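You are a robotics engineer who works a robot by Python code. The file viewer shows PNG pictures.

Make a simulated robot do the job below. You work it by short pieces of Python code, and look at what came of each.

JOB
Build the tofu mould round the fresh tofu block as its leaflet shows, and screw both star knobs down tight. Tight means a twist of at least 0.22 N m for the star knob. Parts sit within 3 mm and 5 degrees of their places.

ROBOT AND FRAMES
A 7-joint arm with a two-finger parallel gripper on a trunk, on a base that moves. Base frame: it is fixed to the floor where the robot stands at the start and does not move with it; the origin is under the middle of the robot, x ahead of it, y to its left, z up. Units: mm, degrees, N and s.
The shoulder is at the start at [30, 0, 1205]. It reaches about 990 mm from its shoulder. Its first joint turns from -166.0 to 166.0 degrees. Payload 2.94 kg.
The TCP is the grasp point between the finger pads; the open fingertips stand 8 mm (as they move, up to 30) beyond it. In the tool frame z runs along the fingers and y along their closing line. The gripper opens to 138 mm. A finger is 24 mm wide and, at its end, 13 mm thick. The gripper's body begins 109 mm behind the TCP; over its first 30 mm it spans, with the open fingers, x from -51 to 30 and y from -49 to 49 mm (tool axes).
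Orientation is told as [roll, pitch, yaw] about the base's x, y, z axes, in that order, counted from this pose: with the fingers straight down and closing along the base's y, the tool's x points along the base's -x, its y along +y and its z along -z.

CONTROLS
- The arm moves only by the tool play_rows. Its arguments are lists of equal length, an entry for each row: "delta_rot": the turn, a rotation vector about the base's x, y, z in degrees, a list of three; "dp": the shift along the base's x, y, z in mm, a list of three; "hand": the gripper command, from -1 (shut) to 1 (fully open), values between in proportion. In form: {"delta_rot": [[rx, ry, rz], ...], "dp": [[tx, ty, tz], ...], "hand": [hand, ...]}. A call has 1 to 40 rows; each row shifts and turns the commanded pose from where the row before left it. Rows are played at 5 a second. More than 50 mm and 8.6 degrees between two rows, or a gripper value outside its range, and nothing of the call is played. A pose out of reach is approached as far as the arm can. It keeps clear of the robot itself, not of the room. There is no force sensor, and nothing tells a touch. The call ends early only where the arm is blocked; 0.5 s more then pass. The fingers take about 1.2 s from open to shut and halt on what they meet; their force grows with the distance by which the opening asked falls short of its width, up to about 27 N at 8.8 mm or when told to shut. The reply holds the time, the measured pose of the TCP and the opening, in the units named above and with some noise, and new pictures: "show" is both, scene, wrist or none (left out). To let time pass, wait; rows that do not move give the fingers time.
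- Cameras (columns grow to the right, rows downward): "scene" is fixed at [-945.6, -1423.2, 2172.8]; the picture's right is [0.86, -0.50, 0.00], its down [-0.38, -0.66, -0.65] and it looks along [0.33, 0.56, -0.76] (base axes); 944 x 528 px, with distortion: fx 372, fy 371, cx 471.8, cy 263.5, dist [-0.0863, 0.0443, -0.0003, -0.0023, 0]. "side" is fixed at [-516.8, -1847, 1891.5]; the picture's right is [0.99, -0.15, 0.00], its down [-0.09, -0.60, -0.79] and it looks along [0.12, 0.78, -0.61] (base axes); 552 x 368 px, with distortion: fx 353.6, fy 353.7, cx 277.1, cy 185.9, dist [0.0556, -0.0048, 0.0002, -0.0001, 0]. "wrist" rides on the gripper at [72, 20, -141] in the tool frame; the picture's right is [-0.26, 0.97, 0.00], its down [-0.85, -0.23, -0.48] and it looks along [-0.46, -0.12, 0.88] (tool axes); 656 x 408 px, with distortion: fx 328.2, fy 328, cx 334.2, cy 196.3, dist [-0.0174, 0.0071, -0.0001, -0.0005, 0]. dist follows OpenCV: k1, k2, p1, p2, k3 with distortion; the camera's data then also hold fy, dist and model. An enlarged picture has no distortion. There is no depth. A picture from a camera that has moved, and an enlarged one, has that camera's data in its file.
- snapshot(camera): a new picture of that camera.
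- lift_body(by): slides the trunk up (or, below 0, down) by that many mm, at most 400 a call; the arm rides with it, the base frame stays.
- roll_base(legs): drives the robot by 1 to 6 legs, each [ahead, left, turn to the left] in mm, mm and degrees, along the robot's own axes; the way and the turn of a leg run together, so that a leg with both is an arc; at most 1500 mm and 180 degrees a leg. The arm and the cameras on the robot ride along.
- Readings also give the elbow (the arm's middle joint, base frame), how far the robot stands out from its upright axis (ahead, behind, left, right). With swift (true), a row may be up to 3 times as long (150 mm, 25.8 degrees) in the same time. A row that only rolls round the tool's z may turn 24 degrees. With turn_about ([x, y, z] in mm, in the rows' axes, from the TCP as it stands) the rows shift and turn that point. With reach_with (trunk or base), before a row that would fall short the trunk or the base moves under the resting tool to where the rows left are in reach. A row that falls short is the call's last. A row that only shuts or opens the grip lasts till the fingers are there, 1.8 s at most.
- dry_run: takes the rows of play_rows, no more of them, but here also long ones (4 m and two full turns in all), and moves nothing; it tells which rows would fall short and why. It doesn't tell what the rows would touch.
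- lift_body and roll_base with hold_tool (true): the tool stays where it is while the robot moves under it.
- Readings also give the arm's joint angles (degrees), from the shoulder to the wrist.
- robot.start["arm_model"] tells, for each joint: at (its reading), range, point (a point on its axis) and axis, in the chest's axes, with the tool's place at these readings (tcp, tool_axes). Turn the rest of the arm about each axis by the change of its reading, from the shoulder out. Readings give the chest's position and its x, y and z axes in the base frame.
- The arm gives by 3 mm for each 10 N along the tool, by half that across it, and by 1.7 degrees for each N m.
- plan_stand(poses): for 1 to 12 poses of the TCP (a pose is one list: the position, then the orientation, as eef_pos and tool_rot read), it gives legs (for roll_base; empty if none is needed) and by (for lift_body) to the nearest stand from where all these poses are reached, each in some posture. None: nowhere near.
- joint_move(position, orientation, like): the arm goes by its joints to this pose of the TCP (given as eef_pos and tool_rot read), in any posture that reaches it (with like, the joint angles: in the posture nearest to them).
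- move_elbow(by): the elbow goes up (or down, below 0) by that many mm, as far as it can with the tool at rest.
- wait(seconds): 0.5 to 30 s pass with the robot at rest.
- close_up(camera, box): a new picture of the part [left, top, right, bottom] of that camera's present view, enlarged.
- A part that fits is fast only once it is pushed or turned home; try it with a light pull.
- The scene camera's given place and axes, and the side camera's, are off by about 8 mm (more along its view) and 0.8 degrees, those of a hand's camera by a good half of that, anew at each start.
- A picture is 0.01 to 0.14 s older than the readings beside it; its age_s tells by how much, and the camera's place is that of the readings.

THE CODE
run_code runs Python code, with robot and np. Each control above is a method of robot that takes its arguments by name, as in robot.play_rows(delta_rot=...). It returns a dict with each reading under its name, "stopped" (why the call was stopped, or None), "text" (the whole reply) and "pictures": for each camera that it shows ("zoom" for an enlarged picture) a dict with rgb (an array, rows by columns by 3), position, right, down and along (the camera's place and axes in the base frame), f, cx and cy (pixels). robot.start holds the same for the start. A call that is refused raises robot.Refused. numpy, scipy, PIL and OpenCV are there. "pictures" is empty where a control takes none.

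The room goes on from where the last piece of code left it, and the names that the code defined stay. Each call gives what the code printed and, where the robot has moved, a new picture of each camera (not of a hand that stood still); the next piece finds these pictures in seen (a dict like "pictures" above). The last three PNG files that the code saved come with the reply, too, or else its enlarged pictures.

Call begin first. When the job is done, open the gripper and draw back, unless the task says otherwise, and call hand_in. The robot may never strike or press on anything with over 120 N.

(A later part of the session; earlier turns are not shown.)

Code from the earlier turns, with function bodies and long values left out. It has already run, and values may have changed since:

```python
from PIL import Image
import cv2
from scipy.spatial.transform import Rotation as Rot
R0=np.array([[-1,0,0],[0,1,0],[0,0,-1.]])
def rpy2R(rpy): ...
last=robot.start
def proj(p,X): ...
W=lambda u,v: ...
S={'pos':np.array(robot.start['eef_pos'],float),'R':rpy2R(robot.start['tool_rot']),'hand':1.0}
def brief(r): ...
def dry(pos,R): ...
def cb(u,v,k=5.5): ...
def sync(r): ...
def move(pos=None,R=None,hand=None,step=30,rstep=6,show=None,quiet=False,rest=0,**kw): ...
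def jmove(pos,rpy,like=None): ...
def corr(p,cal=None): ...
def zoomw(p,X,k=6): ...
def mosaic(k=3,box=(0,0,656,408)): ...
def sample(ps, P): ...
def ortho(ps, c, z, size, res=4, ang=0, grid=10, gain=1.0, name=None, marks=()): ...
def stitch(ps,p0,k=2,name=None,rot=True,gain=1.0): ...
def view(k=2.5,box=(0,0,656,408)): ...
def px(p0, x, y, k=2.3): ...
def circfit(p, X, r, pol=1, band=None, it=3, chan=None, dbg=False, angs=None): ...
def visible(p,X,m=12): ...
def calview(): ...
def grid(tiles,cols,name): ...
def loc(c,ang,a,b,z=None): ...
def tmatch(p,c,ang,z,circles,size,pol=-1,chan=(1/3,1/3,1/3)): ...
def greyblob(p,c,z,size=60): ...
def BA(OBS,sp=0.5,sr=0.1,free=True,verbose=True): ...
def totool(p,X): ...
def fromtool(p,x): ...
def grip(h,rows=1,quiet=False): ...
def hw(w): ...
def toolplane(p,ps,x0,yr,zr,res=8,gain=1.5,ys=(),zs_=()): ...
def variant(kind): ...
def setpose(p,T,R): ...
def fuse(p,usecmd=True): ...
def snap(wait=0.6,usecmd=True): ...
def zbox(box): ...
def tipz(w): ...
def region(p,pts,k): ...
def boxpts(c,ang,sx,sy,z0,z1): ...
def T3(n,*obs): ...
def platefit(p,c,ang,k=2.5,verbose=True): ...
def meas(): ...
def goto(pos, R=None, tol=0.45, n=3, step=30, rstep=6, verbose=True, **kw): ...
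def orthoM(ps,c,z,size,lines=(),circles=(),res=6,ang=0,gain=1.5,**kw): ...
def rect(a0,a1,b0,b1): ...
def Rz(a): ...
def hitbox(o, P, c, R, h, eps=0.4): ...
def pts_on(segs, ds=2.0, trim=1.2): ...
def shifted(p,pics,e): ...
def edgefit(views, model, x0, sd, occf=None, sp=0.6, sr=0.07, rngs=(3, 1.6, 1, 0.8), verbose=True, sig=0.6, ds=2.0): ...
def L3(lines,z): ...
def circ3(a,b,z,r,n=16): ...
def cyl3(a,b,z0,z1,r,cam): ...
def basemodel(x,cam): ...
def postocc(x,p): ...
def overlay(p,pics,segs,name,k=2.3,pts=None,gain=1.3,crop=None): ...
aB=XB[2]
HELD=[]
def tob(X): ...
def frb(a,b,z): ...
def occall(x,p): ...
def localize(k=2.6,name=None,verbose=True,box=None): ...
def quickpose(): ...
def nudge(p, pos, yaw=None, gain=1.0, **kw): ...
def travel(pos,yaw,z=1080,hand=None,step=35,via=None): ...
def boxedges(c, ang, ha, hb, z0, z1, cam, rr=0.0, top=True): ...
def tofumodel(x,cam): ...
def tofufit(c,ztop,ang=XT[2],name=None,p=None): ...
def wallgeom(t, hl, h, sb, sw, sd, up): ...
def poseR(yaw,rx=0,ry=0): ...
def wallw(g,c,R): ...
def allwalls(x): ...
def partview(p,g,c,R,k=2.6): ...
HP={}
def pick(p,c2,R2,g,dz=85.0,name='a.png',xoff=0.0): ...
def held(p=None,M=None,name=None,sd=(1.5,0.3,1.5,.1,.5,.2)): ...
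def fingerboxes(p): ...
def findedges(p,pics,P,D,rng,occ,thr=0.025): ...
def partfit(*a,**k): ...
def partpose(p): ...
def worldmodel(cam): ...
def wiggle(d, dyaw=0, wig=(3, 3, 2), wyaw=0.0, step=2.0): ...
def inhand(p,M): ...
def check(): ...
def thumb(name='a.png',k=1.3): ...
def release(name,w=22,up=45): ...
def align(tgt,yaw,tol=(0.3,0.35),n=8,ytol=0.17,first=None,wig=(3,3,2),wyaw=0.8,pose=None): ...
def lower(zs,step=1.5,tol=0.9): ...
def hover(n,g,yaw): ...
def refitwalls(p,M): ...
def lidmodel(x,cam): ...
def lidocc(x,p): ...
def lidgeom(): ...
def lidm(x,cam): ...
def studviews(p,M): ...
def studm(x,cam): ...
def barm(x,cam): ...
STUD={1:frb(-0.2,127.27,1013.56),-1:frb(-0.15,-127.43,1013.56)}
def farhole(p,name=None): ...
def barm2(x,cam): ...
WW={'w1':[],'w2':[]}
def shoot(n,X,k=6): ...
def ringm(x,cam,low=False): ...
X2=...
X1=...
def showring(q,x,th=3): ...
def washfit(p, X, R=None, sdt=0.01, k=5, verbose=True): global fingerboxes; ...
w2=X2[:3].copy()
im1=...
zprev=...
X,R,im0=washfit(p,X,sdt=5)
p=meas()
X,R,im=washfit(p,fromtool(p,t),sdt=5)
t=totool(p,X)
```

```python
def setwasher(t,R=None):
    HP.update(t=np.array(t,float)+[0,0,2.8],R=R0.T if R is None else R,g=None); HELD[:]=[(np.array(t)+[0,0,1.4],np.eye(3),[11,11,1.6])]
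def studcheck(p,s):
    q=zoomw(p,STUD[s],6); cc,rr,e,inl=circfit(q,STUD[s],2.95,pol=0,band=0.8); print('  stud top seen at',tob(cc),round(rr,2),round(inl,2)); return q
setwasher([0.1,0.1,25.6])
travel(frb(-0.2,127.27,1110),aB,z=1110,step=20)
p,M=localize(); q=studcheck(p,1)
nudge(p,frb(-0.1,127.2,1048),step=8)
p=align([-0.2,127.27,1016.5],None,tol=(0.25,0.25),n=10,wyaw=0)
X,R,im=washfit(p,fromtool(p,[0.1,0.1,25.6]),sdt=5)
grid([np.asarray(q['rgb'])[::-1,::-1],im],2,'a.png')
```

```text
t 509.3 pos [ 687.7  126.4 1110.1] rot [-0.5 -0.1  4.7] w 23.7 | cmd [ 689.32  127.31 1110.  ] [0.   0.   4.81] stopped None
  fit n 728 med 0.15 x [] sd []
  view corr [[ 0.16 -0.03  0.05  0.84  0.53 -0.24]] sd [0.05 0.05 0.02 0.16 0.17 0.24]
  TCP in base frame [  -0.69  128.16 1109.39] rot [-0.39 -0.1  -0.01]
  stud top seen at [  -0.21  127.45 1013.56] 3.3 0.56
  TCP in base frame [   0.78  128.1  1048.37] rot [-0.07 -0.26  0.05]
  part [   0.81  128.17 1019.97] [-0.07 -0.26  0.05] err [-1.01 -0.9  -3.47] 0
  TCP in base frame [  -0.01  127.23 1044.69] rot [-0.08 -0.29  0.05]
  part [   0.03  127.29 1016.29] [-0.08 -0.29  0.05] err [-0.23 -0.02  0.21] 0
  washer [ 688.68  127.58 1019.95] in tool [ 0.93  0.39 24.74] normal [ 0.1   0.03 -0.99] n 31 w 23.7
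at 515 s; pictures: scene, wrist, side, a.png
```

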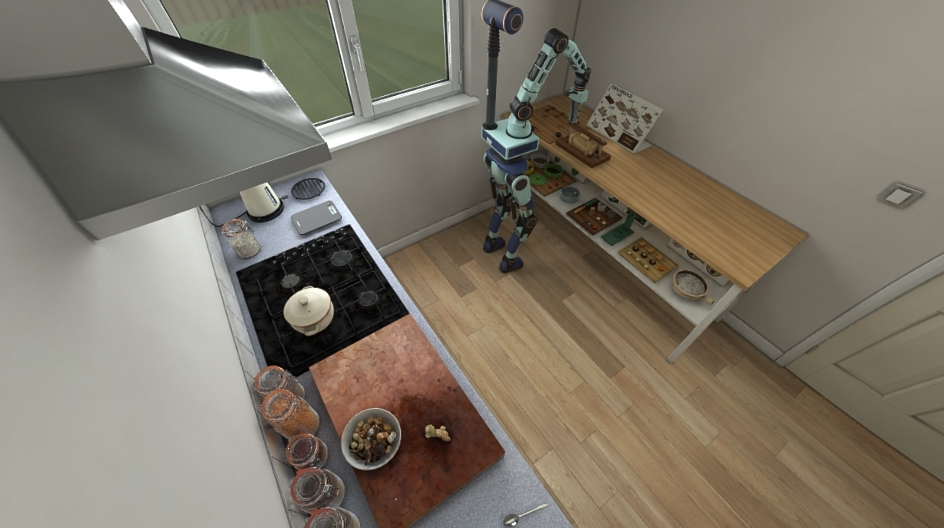

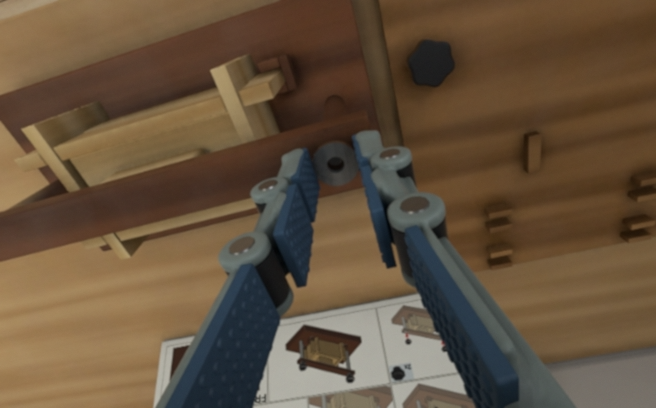

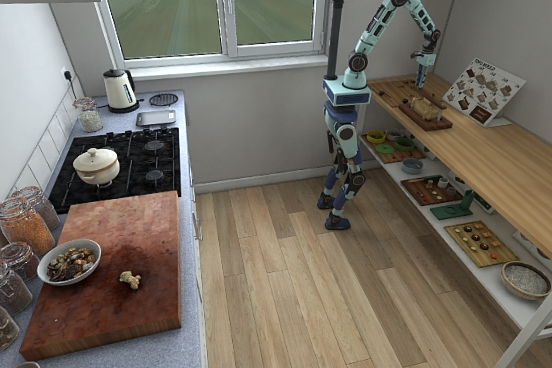

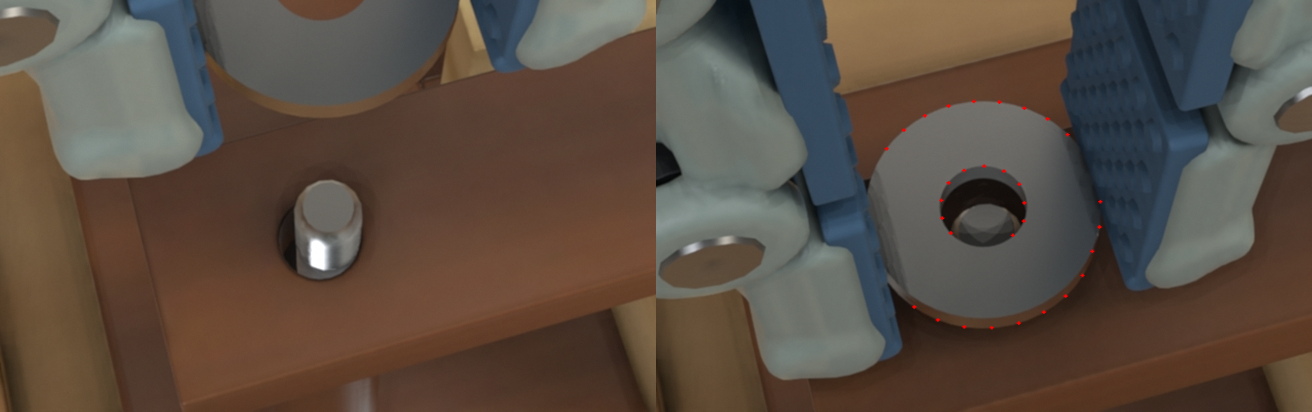

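```python
def tipshot(p=None,k=6,t=(0,0,26)):
    p=p or meas(); return np.asarray(zoomw(p,fromtool(p,t),k)['rgb'])[::-1,::-1]
ims=[]
for dz in(-2.5,-2.5):
    move(S['pos']+[0,0,dz],step=0.8,quiet=True); p,M=localize(verbose=False); print(partpose(p)[0]); ims.append(tipshot(p))
grid(ims,2,'a.png')
```

```text
TCP in base frame [  -0.05  127.27 1042.23] rot [-0.04 -0.27  0.06]
[  -0.01  127.35 1013.83]
  TCP in base frame [   0.03  127.22 1040.06] rot [-0.05 -0.25  0.06]
[   0.06  127.29 1011.66]
at 518 s; pictures: scene, wrist, side, a.png
```

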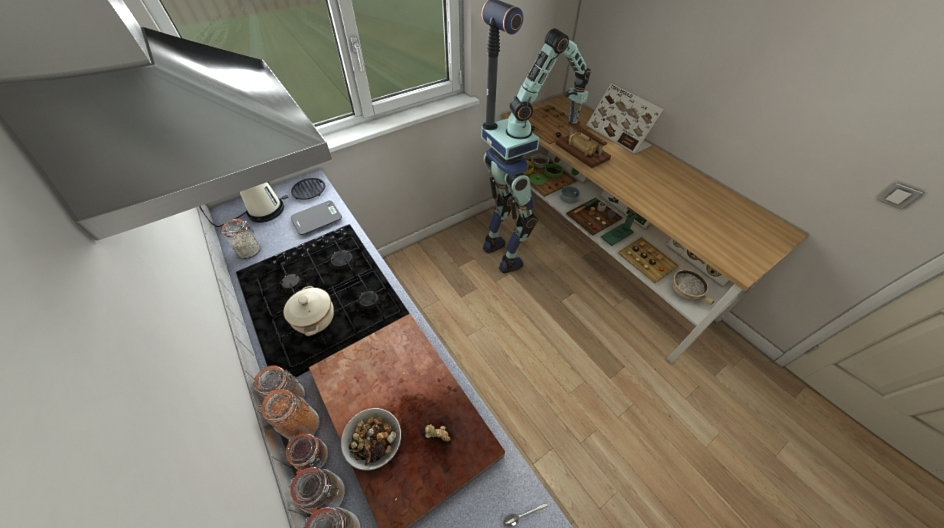

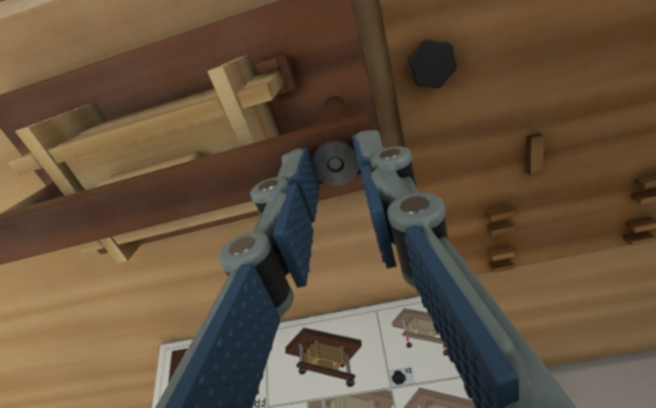

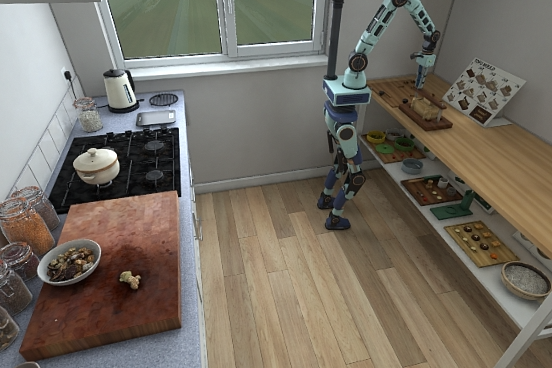

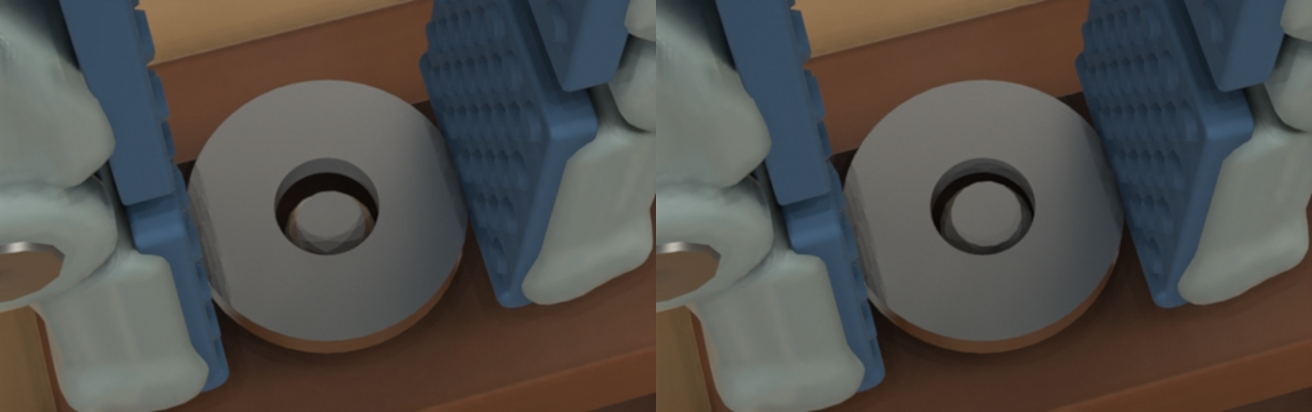

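```python
ims=[]
for dz in(-3.5,-6.5):
    move(S['pos']+[0,0,dz],step=0.8,quiet=True); p,M=localize(verbose=False); print(partpose(p)[0]); ims.append(tipshot(p))
assert partpose(p)[0][2]<1003
grip(hw(32),3,quiet=True); HELD[:]=[]
move(S['pos']+[0,0,30],step=5,quiet=True)
p,M=localize(verbose=False); X,R,im=washfit(p,frb(-0.2,127.27,1003.5)); print(tob(X)); ims.append(im)
grid([i[30:390,130:530] for i in ims],3,'a.png')
```

```text
TCP in base frame [   0.19  127.23 1036.3 ] rot [-0.08 -0.28  0.06]
[   0.23  127.29 1007.9 ]
  TCP in base frame [   0.11  127.15 1030.91] rot [-0.08 -0.26  0.07]
[   0.14  127.22 1002.51]
  TCP in base frame [   0.41  127.83 1060.72] rot [-0.05 -0.28  0.05]
  washer [ 689.39  127.22 1005.07] in tool [ 0.82 -0.61 55.65] normal [-0. -0. -1.] n 38 w 32.1
[  -0.14  127.17 1005.07]
at 526 s; pictures: scene, wrist, side, a.png
```

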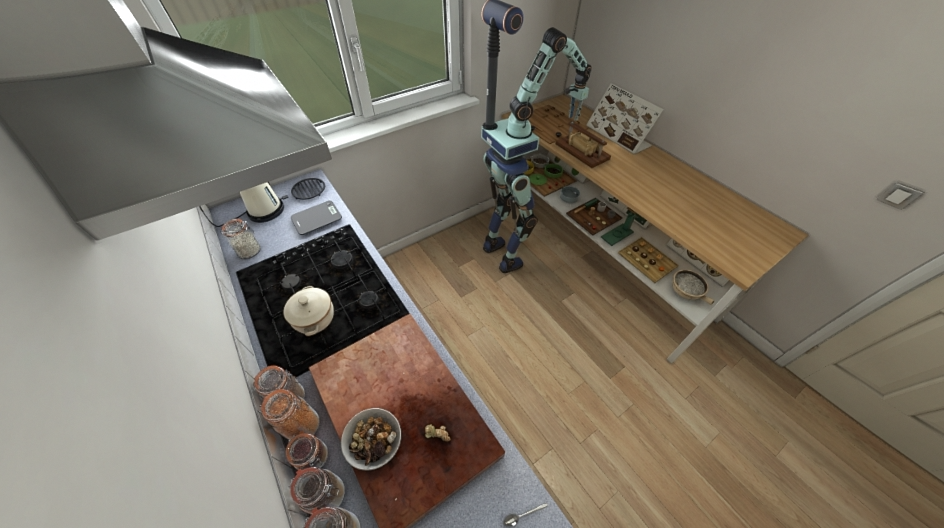

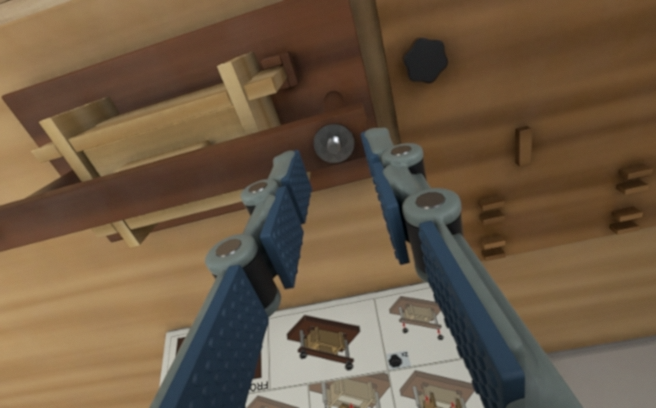

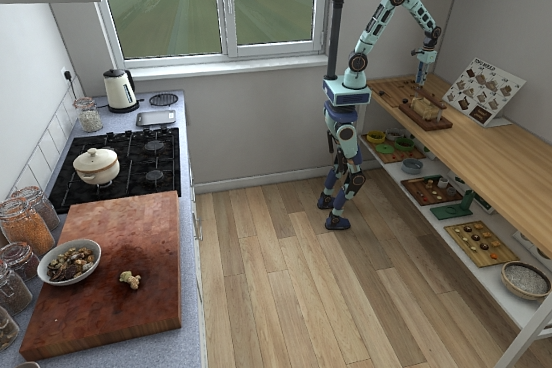

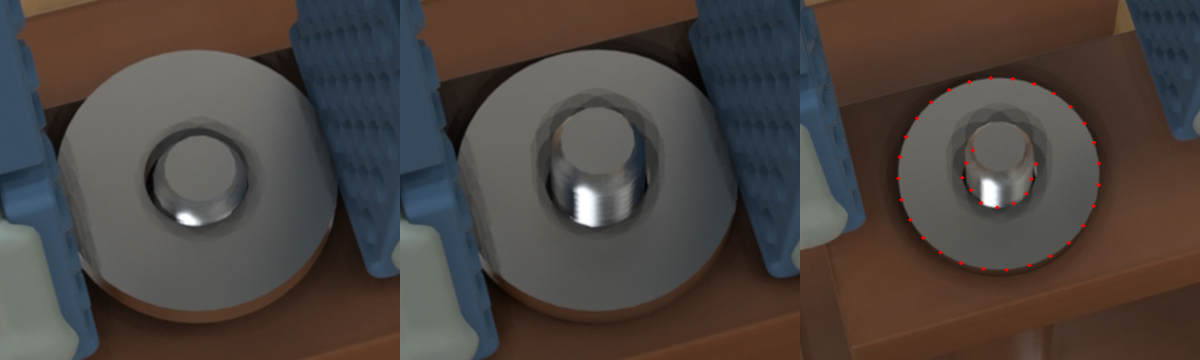

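```python
Rw=Rot.from_rotvec([X1[3],X1[4],0],degrees=True).as_matrix(); nw=Rw[:,2]; w1=X1[:3].copy(); Rt1=Rw@rpy2R([0,0,4.1])
move([*S['pos'][:2],1090],quiet=True); move([540,440,1060],[0,0,4.1],hand=hw(34),quiet=True)
dry(w1+nw*100,Rt1)
move(w1+nw*100,Rt1,step=20,rstep=4); print(last['joint angles'])
move(w1+nw*48,step=10,quiet=True)
p=meas(); X,R,im0=washfit(p,w1,Rw,sdt=3)
nudge(p,X+nw*32,step=4)
p=meas(); X,R,im1=washfit(p,X,Rw,sdt=3)
grid([im0,im1],2,'a.png')
```

```text
every row is in reach
t 531.2 pos [499.9 481.7 960.2] rot [  0.  -23.5   4.2] w 34.2 | cmd [500.5  482.86 960.55] [  0.14 -23.28   4.07] stopped None
[-59.6, 27.8, 12.5, 126.8, -61.9, 31.3, 121.6]
  washer [539.88 485.89 868.52] in tool [ 1.24 -0.15 48.1 ] normal [ 0. -0. -1.] n 40 w 34.2
  washer [539.61 486.05 868.82] in tool [ 0.53  0.65 32.11] normal [-0. -0. -1.] n 42 w 34.2
at 535 s; pictures: scene, wrist, side, a.png
```

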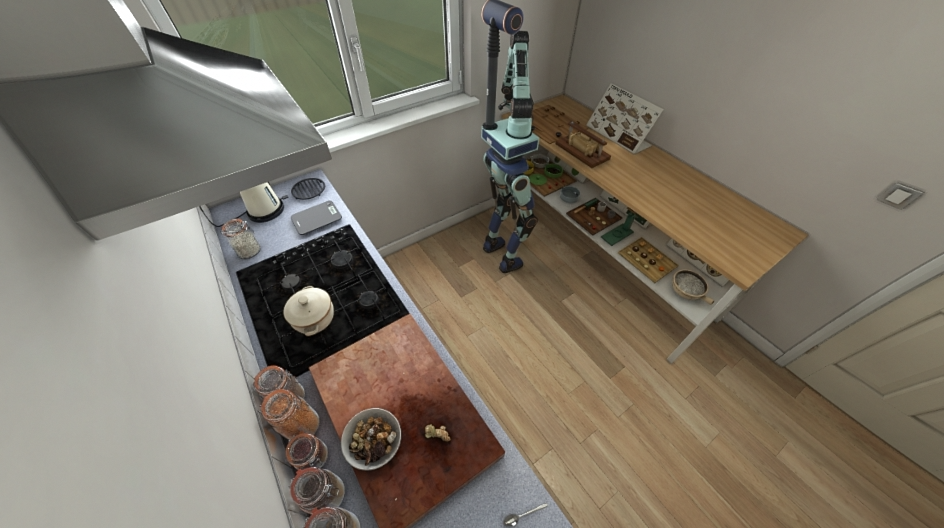

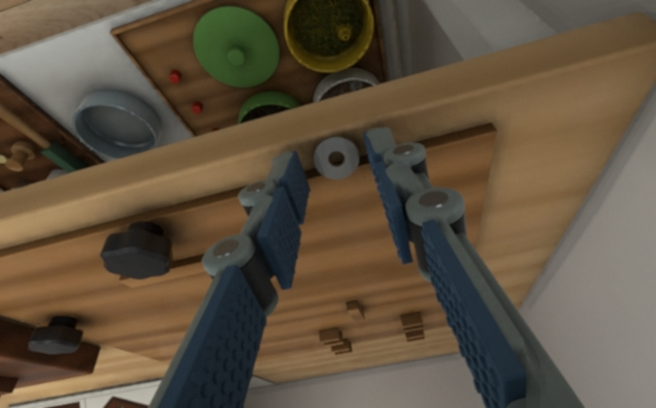

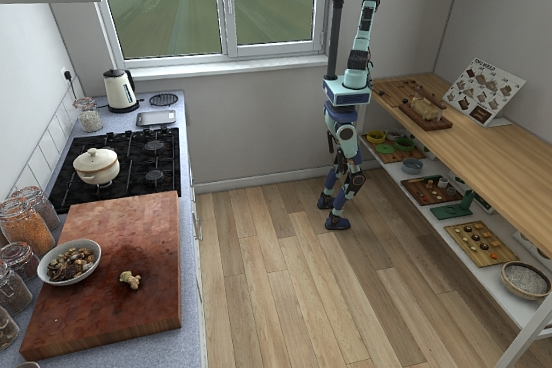

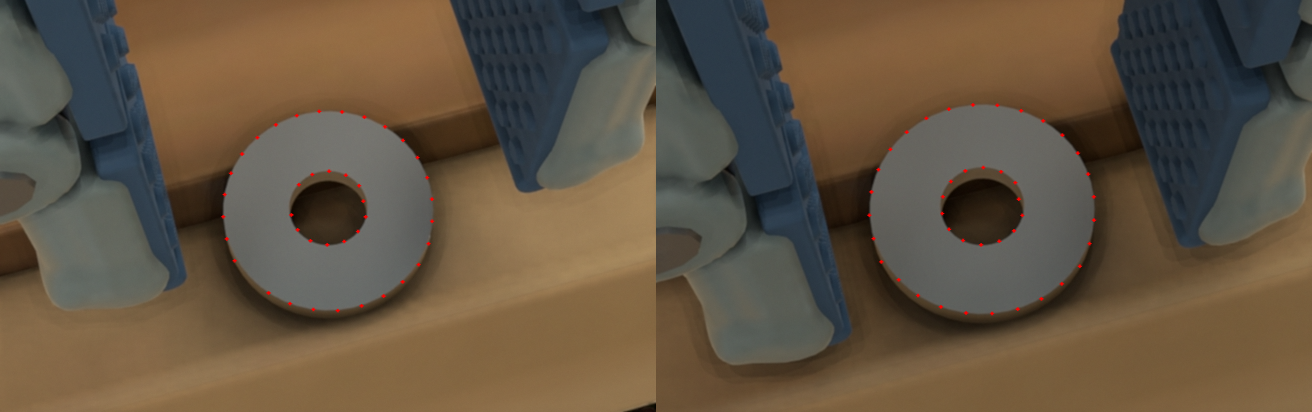

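```python
move(S['pos']+p['Rt']@[0,0.5,4.5],step=1.5,quiet=True)
p=meas(); X,R,im=washfit(p,X,Rw); zprev=totool(p,X)[2]
for i in range(6):
    move(S['pos']-nw*0.8,quiet=True); p=meas(); X,R,im=washfit(p,X,Rw); z=totool(p,X)[2]; print(zprev-z)
    if zprev-z<0.3 or z<24.8: break
    zprev=z
Image.fromarray(im.copy()).save('a.png')
```

```text
washer [539.55 485.27 869.2 ] in tool [ 0.45 -0.12 27.51] normal [-0.   -0.01 -1.  ] n 41 w 34.2
  washer [539.32 485.81 868.21] in tool [ 0.1  -0.14 26.49] normal [-0.   -0.01 -1.  ] n 41 w 34.2
1.0153425818277562
  washer [539.35 485.81 868.16] in tool [ 0.06 -0.12 26.55] normal [-0.   -0.01 -1.  ] n 41 w 34.2
-0.06424313860601316
at 539 s; pictures: scene, wrist, side, a.png
```

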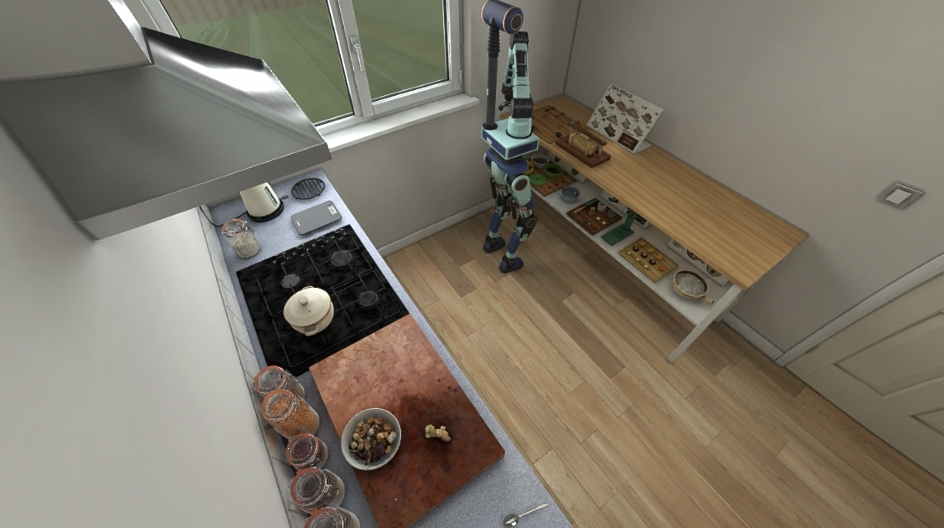

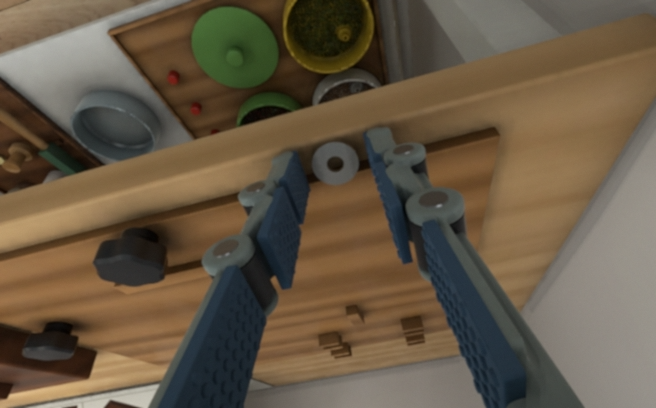

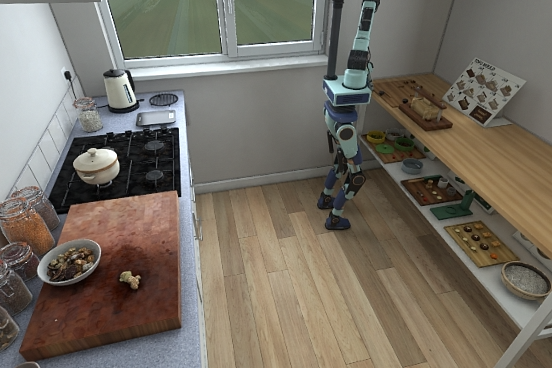

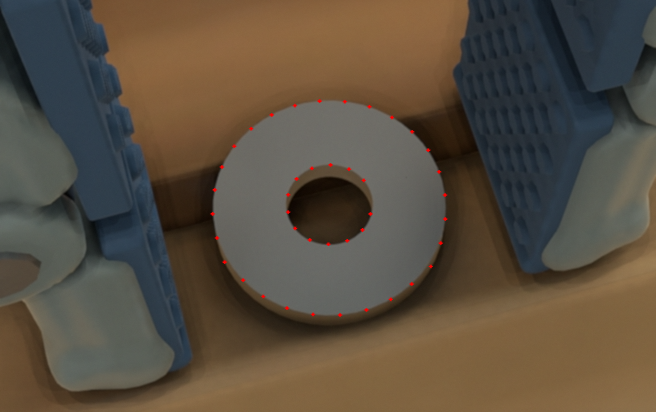

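```python
move(S['pos']-nw*0.7,quiet=True); p=meas(); X,R,im=washfit(p,X,Rw); z=totool(p,X)[2]
if z<26.1 and z>25.6:
    move(S['pos']-nw*0.5,quiet=True); p=meas(); X,R,im=washfit(p,X,Rw)
grip(hw(28),2,quiet=True); grip(hw(19),3)
p=meas(); X,R,im0=washfit(p,X,Rw,sdt=5); t=totool(p,X)
move(S['pos']+nw*5,step=1.5,quiet=True)
p=meas(); X,R,im=washfit(p,fromtool(p,t),Rw,sdt=5); t=totool(p,X)
grid([im0,im],2,'a.png')
```

```text
washer [538.79 485.58 868.75] in tool [-0.18 -0.02 25.88] normal [-0. -0. -1.] n 41 w 34.2
  washer [538.93 485.9  868.97] in tool [ 0.28 -0.26 25.53] normal [-0. -0. -1.] n 41 w 34.2
t 542.9 pos [529.2 484.7 892.4] rot [ -0.1 -23.3   4.1] w 18.9 | cmd [530.12 485.62 891.21] [  0.14 -23.28   4.07] stopped None
  washer [536.86 484.63 869.23] in tool [ 1.9  -1.29 24.27] normal [ 0.08 -0.37 -0.92] n 22 w 18.9
  washer [532.93 482.39 871.07] in tool [ 3.81 -2.68 24.41] normal [ 0.04  0.04 -1.  ] n 16 w 18.9
at 545 s; pictures: scene, wrist, side, a.png
```

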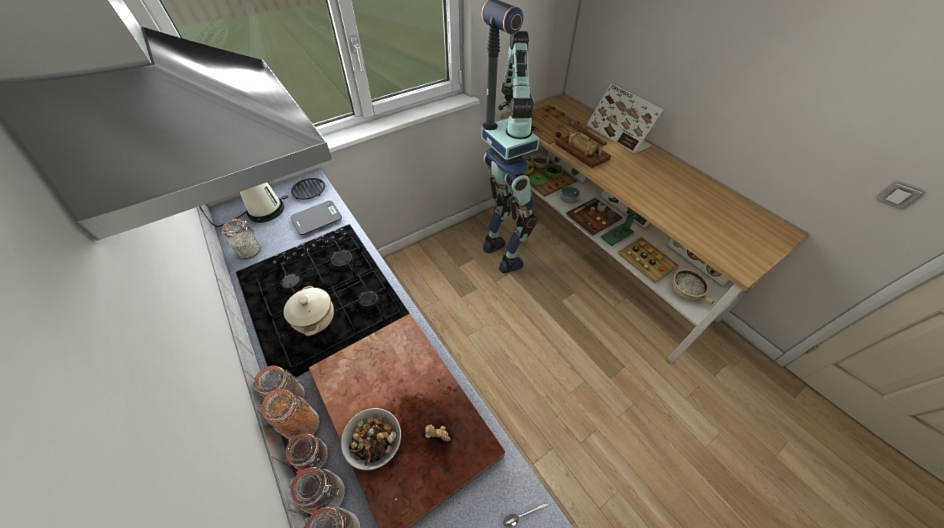

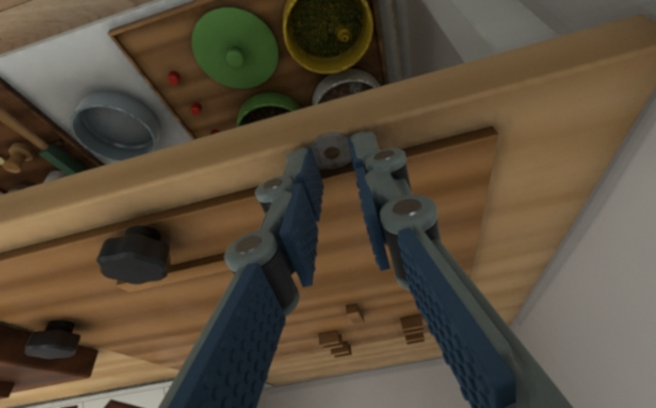

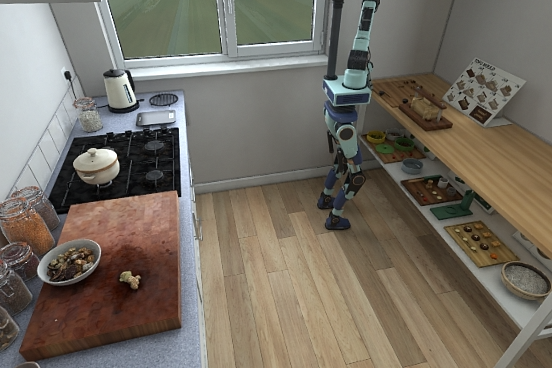

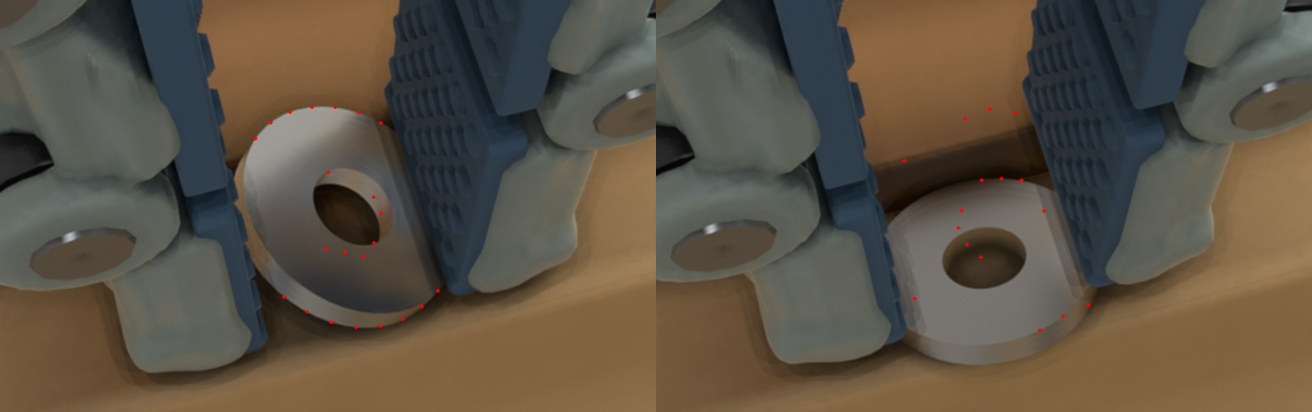

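```python
move(S['pos']+np.array([0,0,1.])*4+nw*6,step=2,quiet=True); move(S['pos']+nw*25,step=5,quiet=True)
grip(hw(60),2,quiet=True)
p=meas(); q=zoomw(p,[535,485,864],5); c=greyblob(q,[535,485,864.3],864.3,44); print(c); WW['w1']=[]
X,R,im0=washfit(p,c,sdt=3); WW['w1'].append((p,[q]))
move([X[0],X[1],935],[0,0,4.1],step=10,rstep=3,quiet=True)
p=meas(); X,R,im1=washfit(p,X,sdt=3); q=zoomw(p,X,4); WW['w1'].append((p,[q]))
move([X[0]+5,X[1]-20,945],[0,0,94.1],step=10,rstep=8,quiet=True)
p=meas(); X,R,im2=washfit(p,X,sdt=3); q2=zoomw(p,X,4); WW['w1'].append((p,[q2]))
X1,vs1,dbg=edgefit(WW['w1'],ringm,[*X,0,0,12.03,4.38],[1.5,1.5,1.5,3,3,.05,.1],None,sp=0.6,rngs=(2.5,1.5,1,0.7,0.4),sig=0.2)
grid([orthoM(vs1[i][1],X1[:3],861.3,(60,70),circles=[(0,0,12)],ang=4.1,res=8,gain=1.2,grid=5) for i in(1,2)],2,'a.png')
```

```text
[536.22 484.25 864.3 ]
  washer [536.82 484.16 864.77] in tool [ 6.19 -0.65 67.32] normal [-0.4  -0.   -0.92] n 42 w 59.9
  washer [536.81 485.06 864.34] in tool [-0.69  0.58 70.86] normal [ 0.01 -0.01 -1.  ] n 42 w 59.9
  washer [537.49 484.41 863.85] in tool [-18.83   2.26  80.49] normal [ 0.01 -0.01 -1.  ] n 42 w 59.9
  fit n 126 med 0.03 x [537.26 484.5  864.06   0.09  -0.22  12.04   4.4 ] sd [0.41 0.35 0.66 0.52 0.49 0.04 0.03]
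  view corr [[ 0.01  0.    0.   -0.04  0.37 -0.16]
 [-0.01 -0.   -0.    0.32 -0.52  0.04]
 [ 0.    0.    0.   -0.24  0.13  0.09]] sd [0.07 0.07 0.07 0.46 0.36 0.48]
at 555 s; pictures: scene, wrist, side, a.png
```

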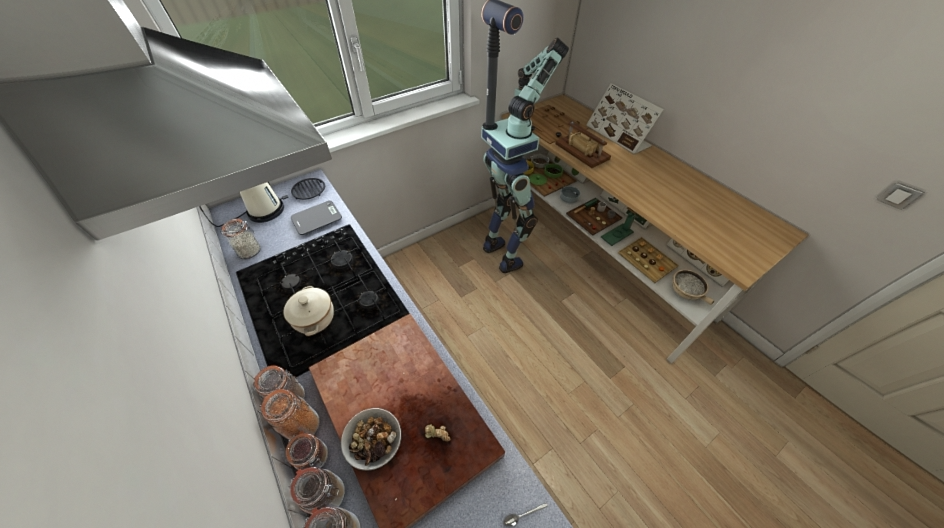

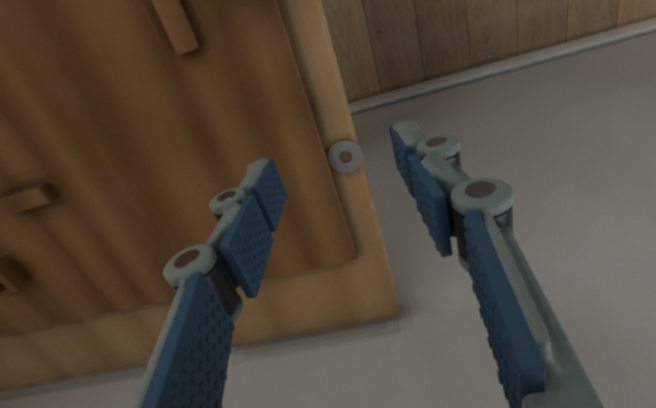

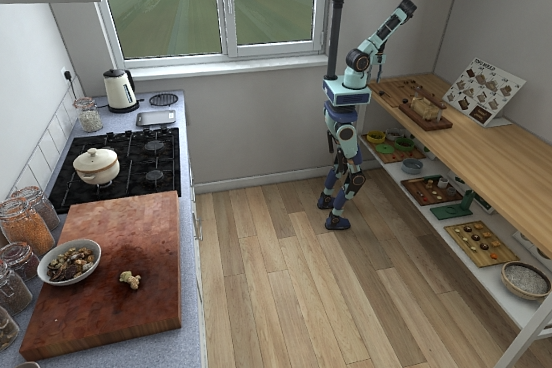

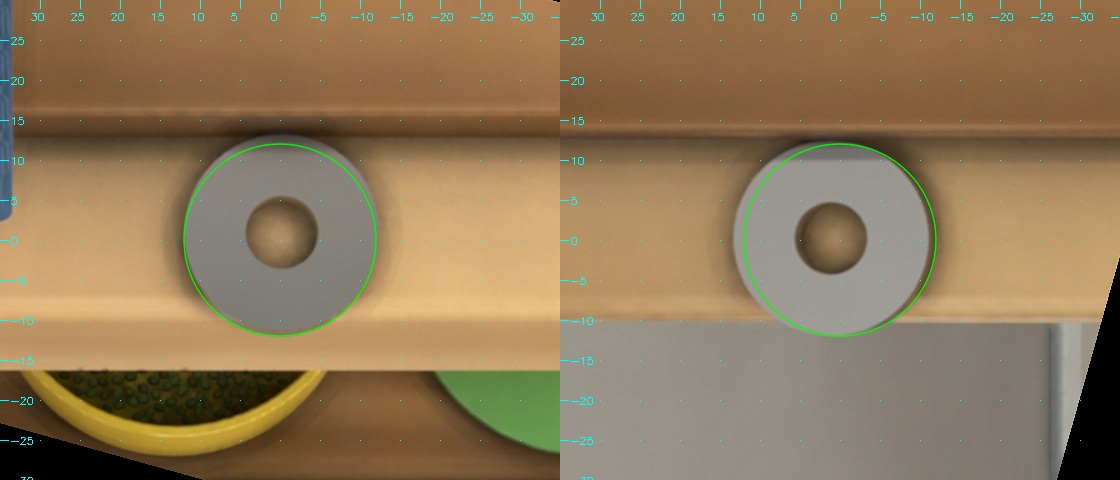

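```python
w1=X1[:3].copy()
move([w1[0],w1[1],945],[0,0,4.1],hand=hw(32),rstep=8,quiet=True)
off=Rz(4.1)@[-2.5,0,0]
move(w1+off+[0,0,48],step=10,quiet=True)
p=meas(); X,R,im0=washfit(p,w1)
nudge(p,X+off+[0,0,37],step=4)
for k in range(4):
    p=meas(); X,R,im1=washfit(p,X); t=totool(p,X)
    if abs(t[0]+2.5)<0.7 and abs(t[1])<0.45: break
    wiggle(Rz(aB).T@(p['Rt']@[(t[0]+2.5)*0.7,t[1]*0.7,0]),wig=(-2,1.5,1))
move(S['pos']+[0,0,27.5-t[2]],step=1.5,quiet=True)
p=meas(); X,R,im=washfit(p,X); zprev=totool(p,X)[2]
for i in range(6):
    move(S['pos']+[0,0,-0.7],quiet=True); p=meas(); X,R,im=washfit(p,X); z=totool(p,X)[2]; print(zprev-z)
    if (zprev-z<0.3 and z<26.2) or z<24.6: break
    zprev=z
Image.fromarray(im.copy()).save('a.png')
```

```text
washer [536.6  484.55 864.04] in tool [-3.77  0.27 47.44] normal [ 0. -0. -1.] n 42 w 31.4
  washer [537.19 486.06 865.21] in tool [-2.34 -0.28 36.96] normal [ 0. -0. -1.] n 42 w 31.4
  washer [535.9  484.95 864.93] in tool [-2.16 -0.47 27.28] normal [ 0. -0. -1.] n 42 w 31.4
  washer [536.52 484.85 864.4 ] in tool [-2.16 -0.47 26.24] normal [ 0. -0. -1.] n 42 w 31.4
1.042787593814726
  washer [536.33 484.08 864.47] in tool [-2.25 -0.4  25.55] normal [ 0. -0. -1.] n 42 w 31.4
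0.6917077249429653
  washer [536.31 484.11 864.55] in tool [-2.24 -0.42 25.48] normal [ 0. -0. -1.] n 42 w 31.4
0.07030210270462334
at 567 s; pictures: scene, wrist, side, a.png
```

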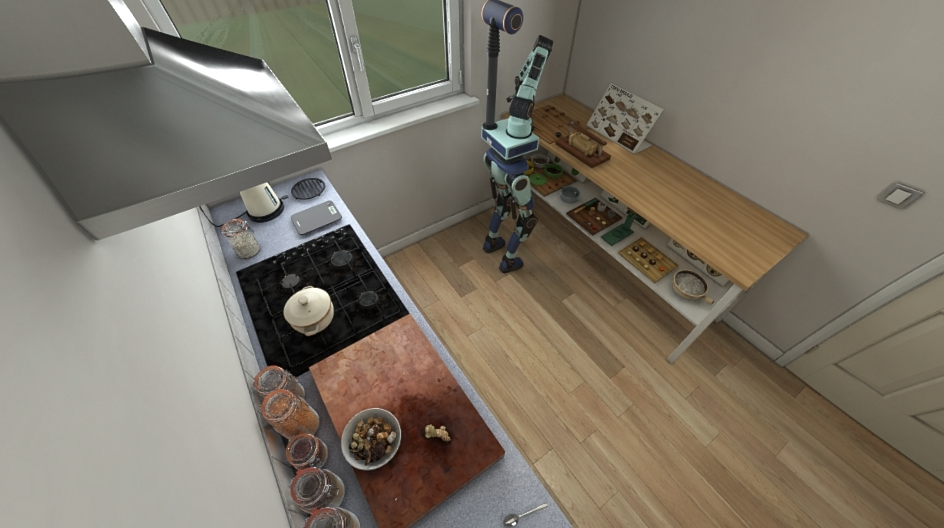

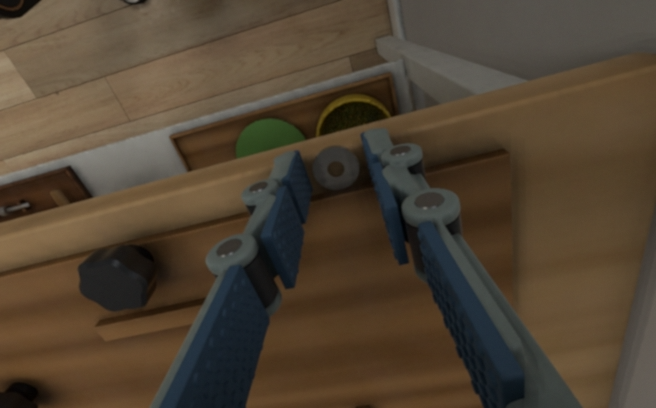

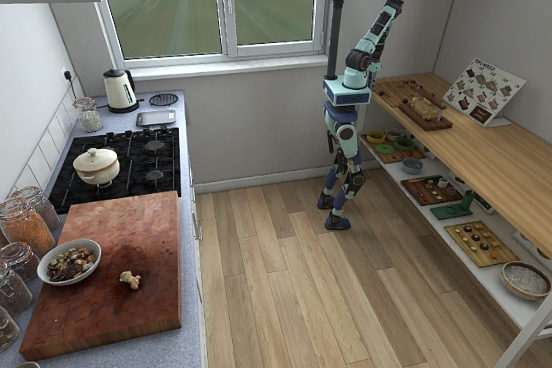

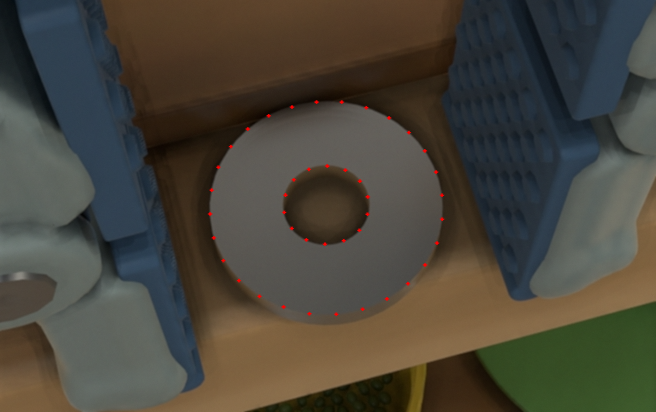

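```python
grip(hw(28.5),2,quiet=True); grip(hw(25.3),2)
p=meas(); X,R,im0=washfit(p,X,sdt=3)
grip(hw(21.8),2)
p=meas(); X,R,im1=washfit(p,X,sdt=3); t=totool(p,X)
ims=[im0,im1]
if 23<last['grip_width']<24.5 and R[2,2]>0.995:
    move(S['pos']+[0,0,4],step=1,quiet=True)
    p=meas(); X,R,im=washfit(p,fromtool(p,t),sdt=3); t=totool(p,X); ims.append(im)
grid([i[30:390,110:550] for i in ims],3,'a.png')
```

```text
t 568.4 pos [534.5 483.6 890.3] rot [0.  0.1 4.3] w 25.4 | cmd [534.11 484.37 889.48] [0.  0.  4.1] stopped None
  washer [536.94 483.85 864.96] in tool [-2.25 -0.16 25.17] normal [-0.    0.01 -1.  ] n 39 w 25.4
t 569.8 pos [534.4 483.6 890.3] rot [0.  0.1 4.3] w 23.5 | cmd [534.11 484.37 889.48] [0.  0.  4.1] stopped None
  washer [536.89 484.16 864.98] in tool [-2.28  0.14 25.19] normal [-0.01  0.   -1.  ] n 34 w 23.5
  washer [535.46 485.55 869.08] in tool [-1.15  0.54 23.74] normal [ 0.08  0.03 -1.  ] n 30 w 23.5
at 572 s; pictures: scene, wrist, side, a.png
```

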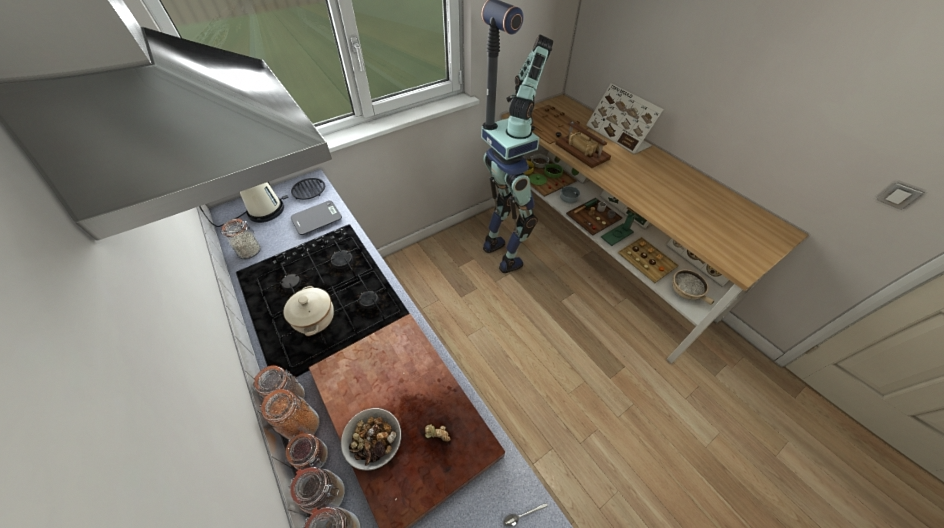

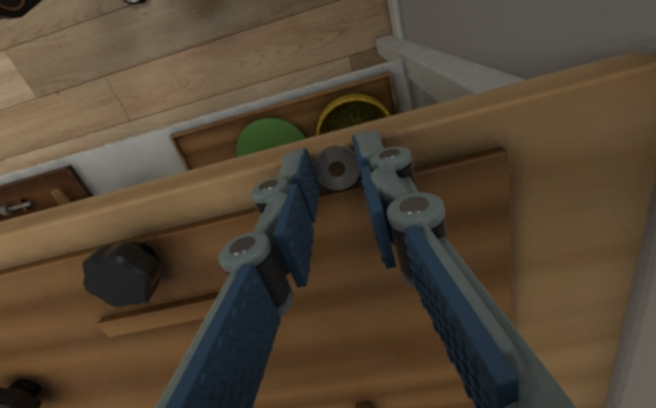

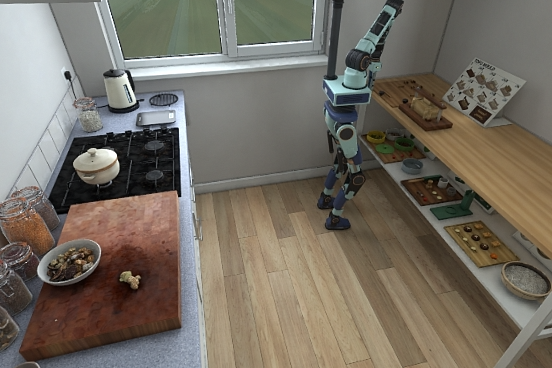

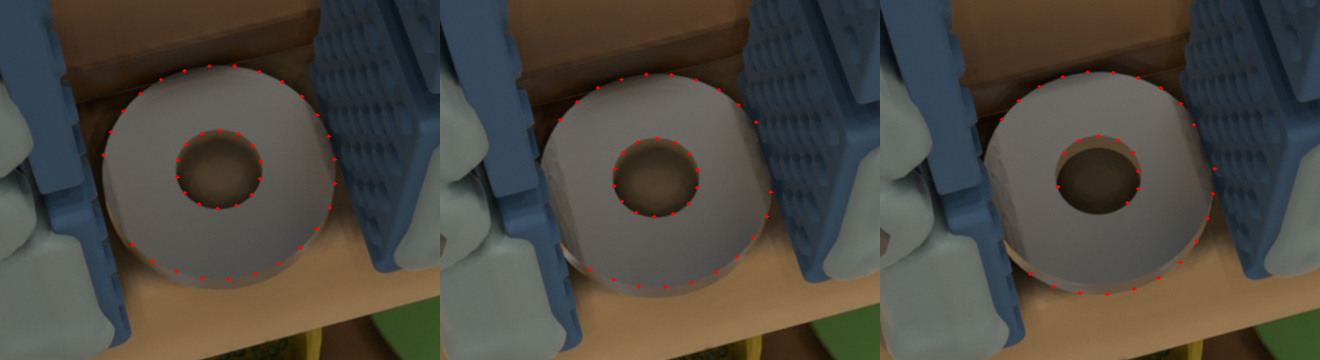

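```python
tw=np.array([-2.28,0.14,25.3])
move(S['pos']+[0,0,12],step=2,quiet=True); move(S['pos']+[70,0,0],step=8,quiet=True)
robot.wait(seconds=2)
p=meas(); X,R,im=washfit(p,fromtool(p,tw),sdt=3); q=zoomw(p,fromtool(p,tw),6)
grid([im,showring(q,[*fromtool(p,tw),0,0,12.03,4.38],2.8)],2,'a.png')
```

```text
washer [605.63 486.21 881.67] in tool [-1.05  0.53 23.54] normal [ 0.08  0.03 -1.  ] n 31 w 23.5
at 578 s; pictures: scene, wrist, side, a.png
```

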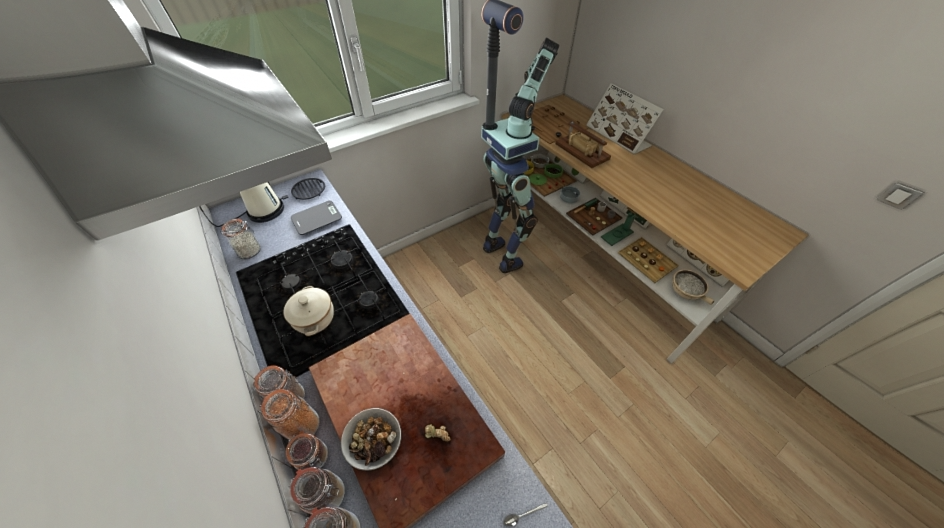

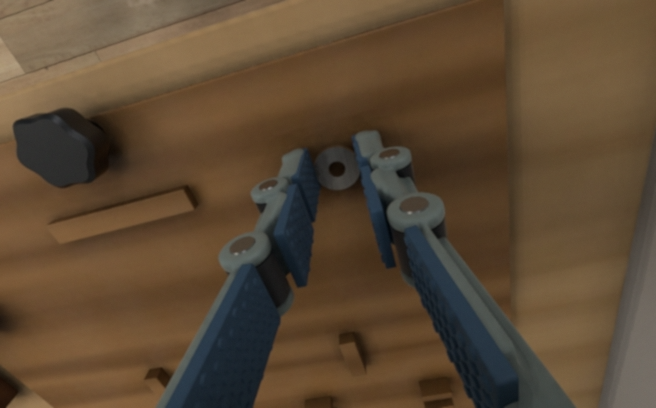

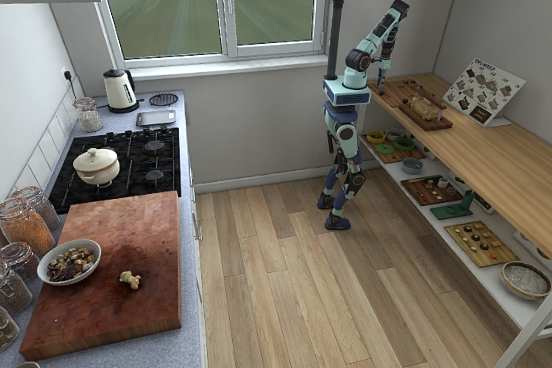

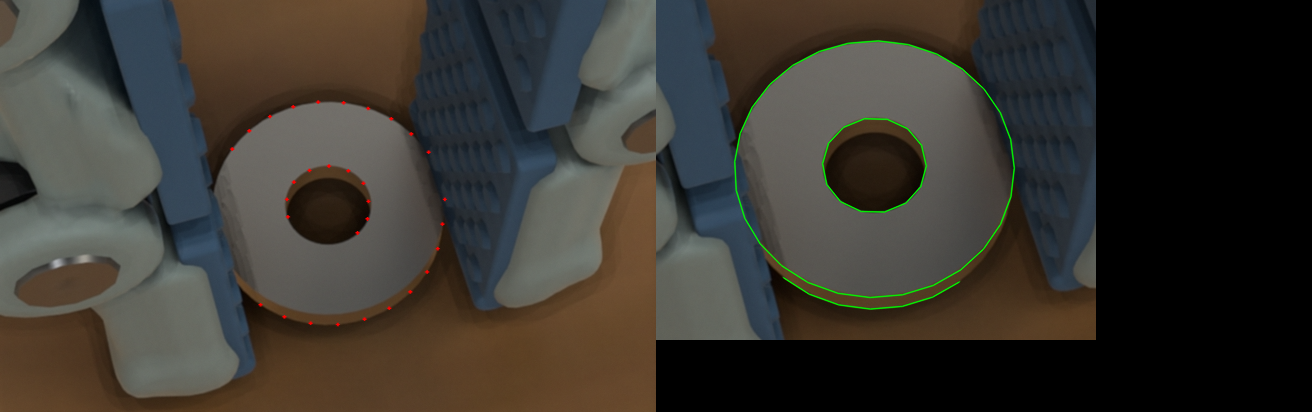

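```python
tw=np.array([-2.4,0.1,25.6]); setwasher(tw)
move(S['pos']+[30,-20,60],step=10,quiet=True)
travel(frb(-2.55,-127.5,1060),aB,z=1075,step=18)
p,M=localize(); c,e=partpose(p)
nudge(p,p['tcp']+Rz(aB)@(np.array([-0.15,-127.43,1017])-c),step=5)
p=align([-0.15,-127.43,1016.3],None,tol=(0.25,0.25),n=10,wyaw=0)
q=zoomw(p,fromtool(p,tw),6)
Image.fromarray(showring(q,[*fromtool(p,tw),0,0,12.03,4.38],2.8).copy()).save('a.png')
```

```text
t 590.0 pos [ 710.6 -127.  1060.1] rot [-0.2  0.   4.8] w 23.5 | cmd [ 708.34 -126.76 1060.  ] [0.   0.   4.81] stopped None
  fit n 372 med 0.11 x [] sd []
  view corr [[ 0.01 -0.01  0.05 -0.29  0.24 -0.82]] sd [0.06 0.06 0.04 0.14 0.15 0.23]
  TCP in base frame [  -0.85 -127.69 1059.86] rot [-0.21 -0.07  0.  ]
  TCP in base frame [  -2.5  -128.14 1044.33] rot [-0.21 -0.05  0.03]
  part [  -0.08 -128.14 1015.93] [-0.21 -0.05  0.03] err [-0.07  0.71  0.37] 0
  TCP in base frame [  -2.97 -127.38 1045.35] rot [-0.21 -0.05  0.  ]
  part [  -0.55 -127.39 1016.95] [-0.21 -0.05  0.  ] err [ 0.4  -0.04 -0.65] 0
  TCP in base frame [  -2.78 -127.28 1045.26] rot [-0.2  -0.05 -0.  ]
  part [  -0.35 -127.28 1016.86] [-0.2  -0.05 -0.  ] err [ 0.2  -0.15 -0.56] 0
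at 597 s; pictures: scene, wrist, side, a.png
```

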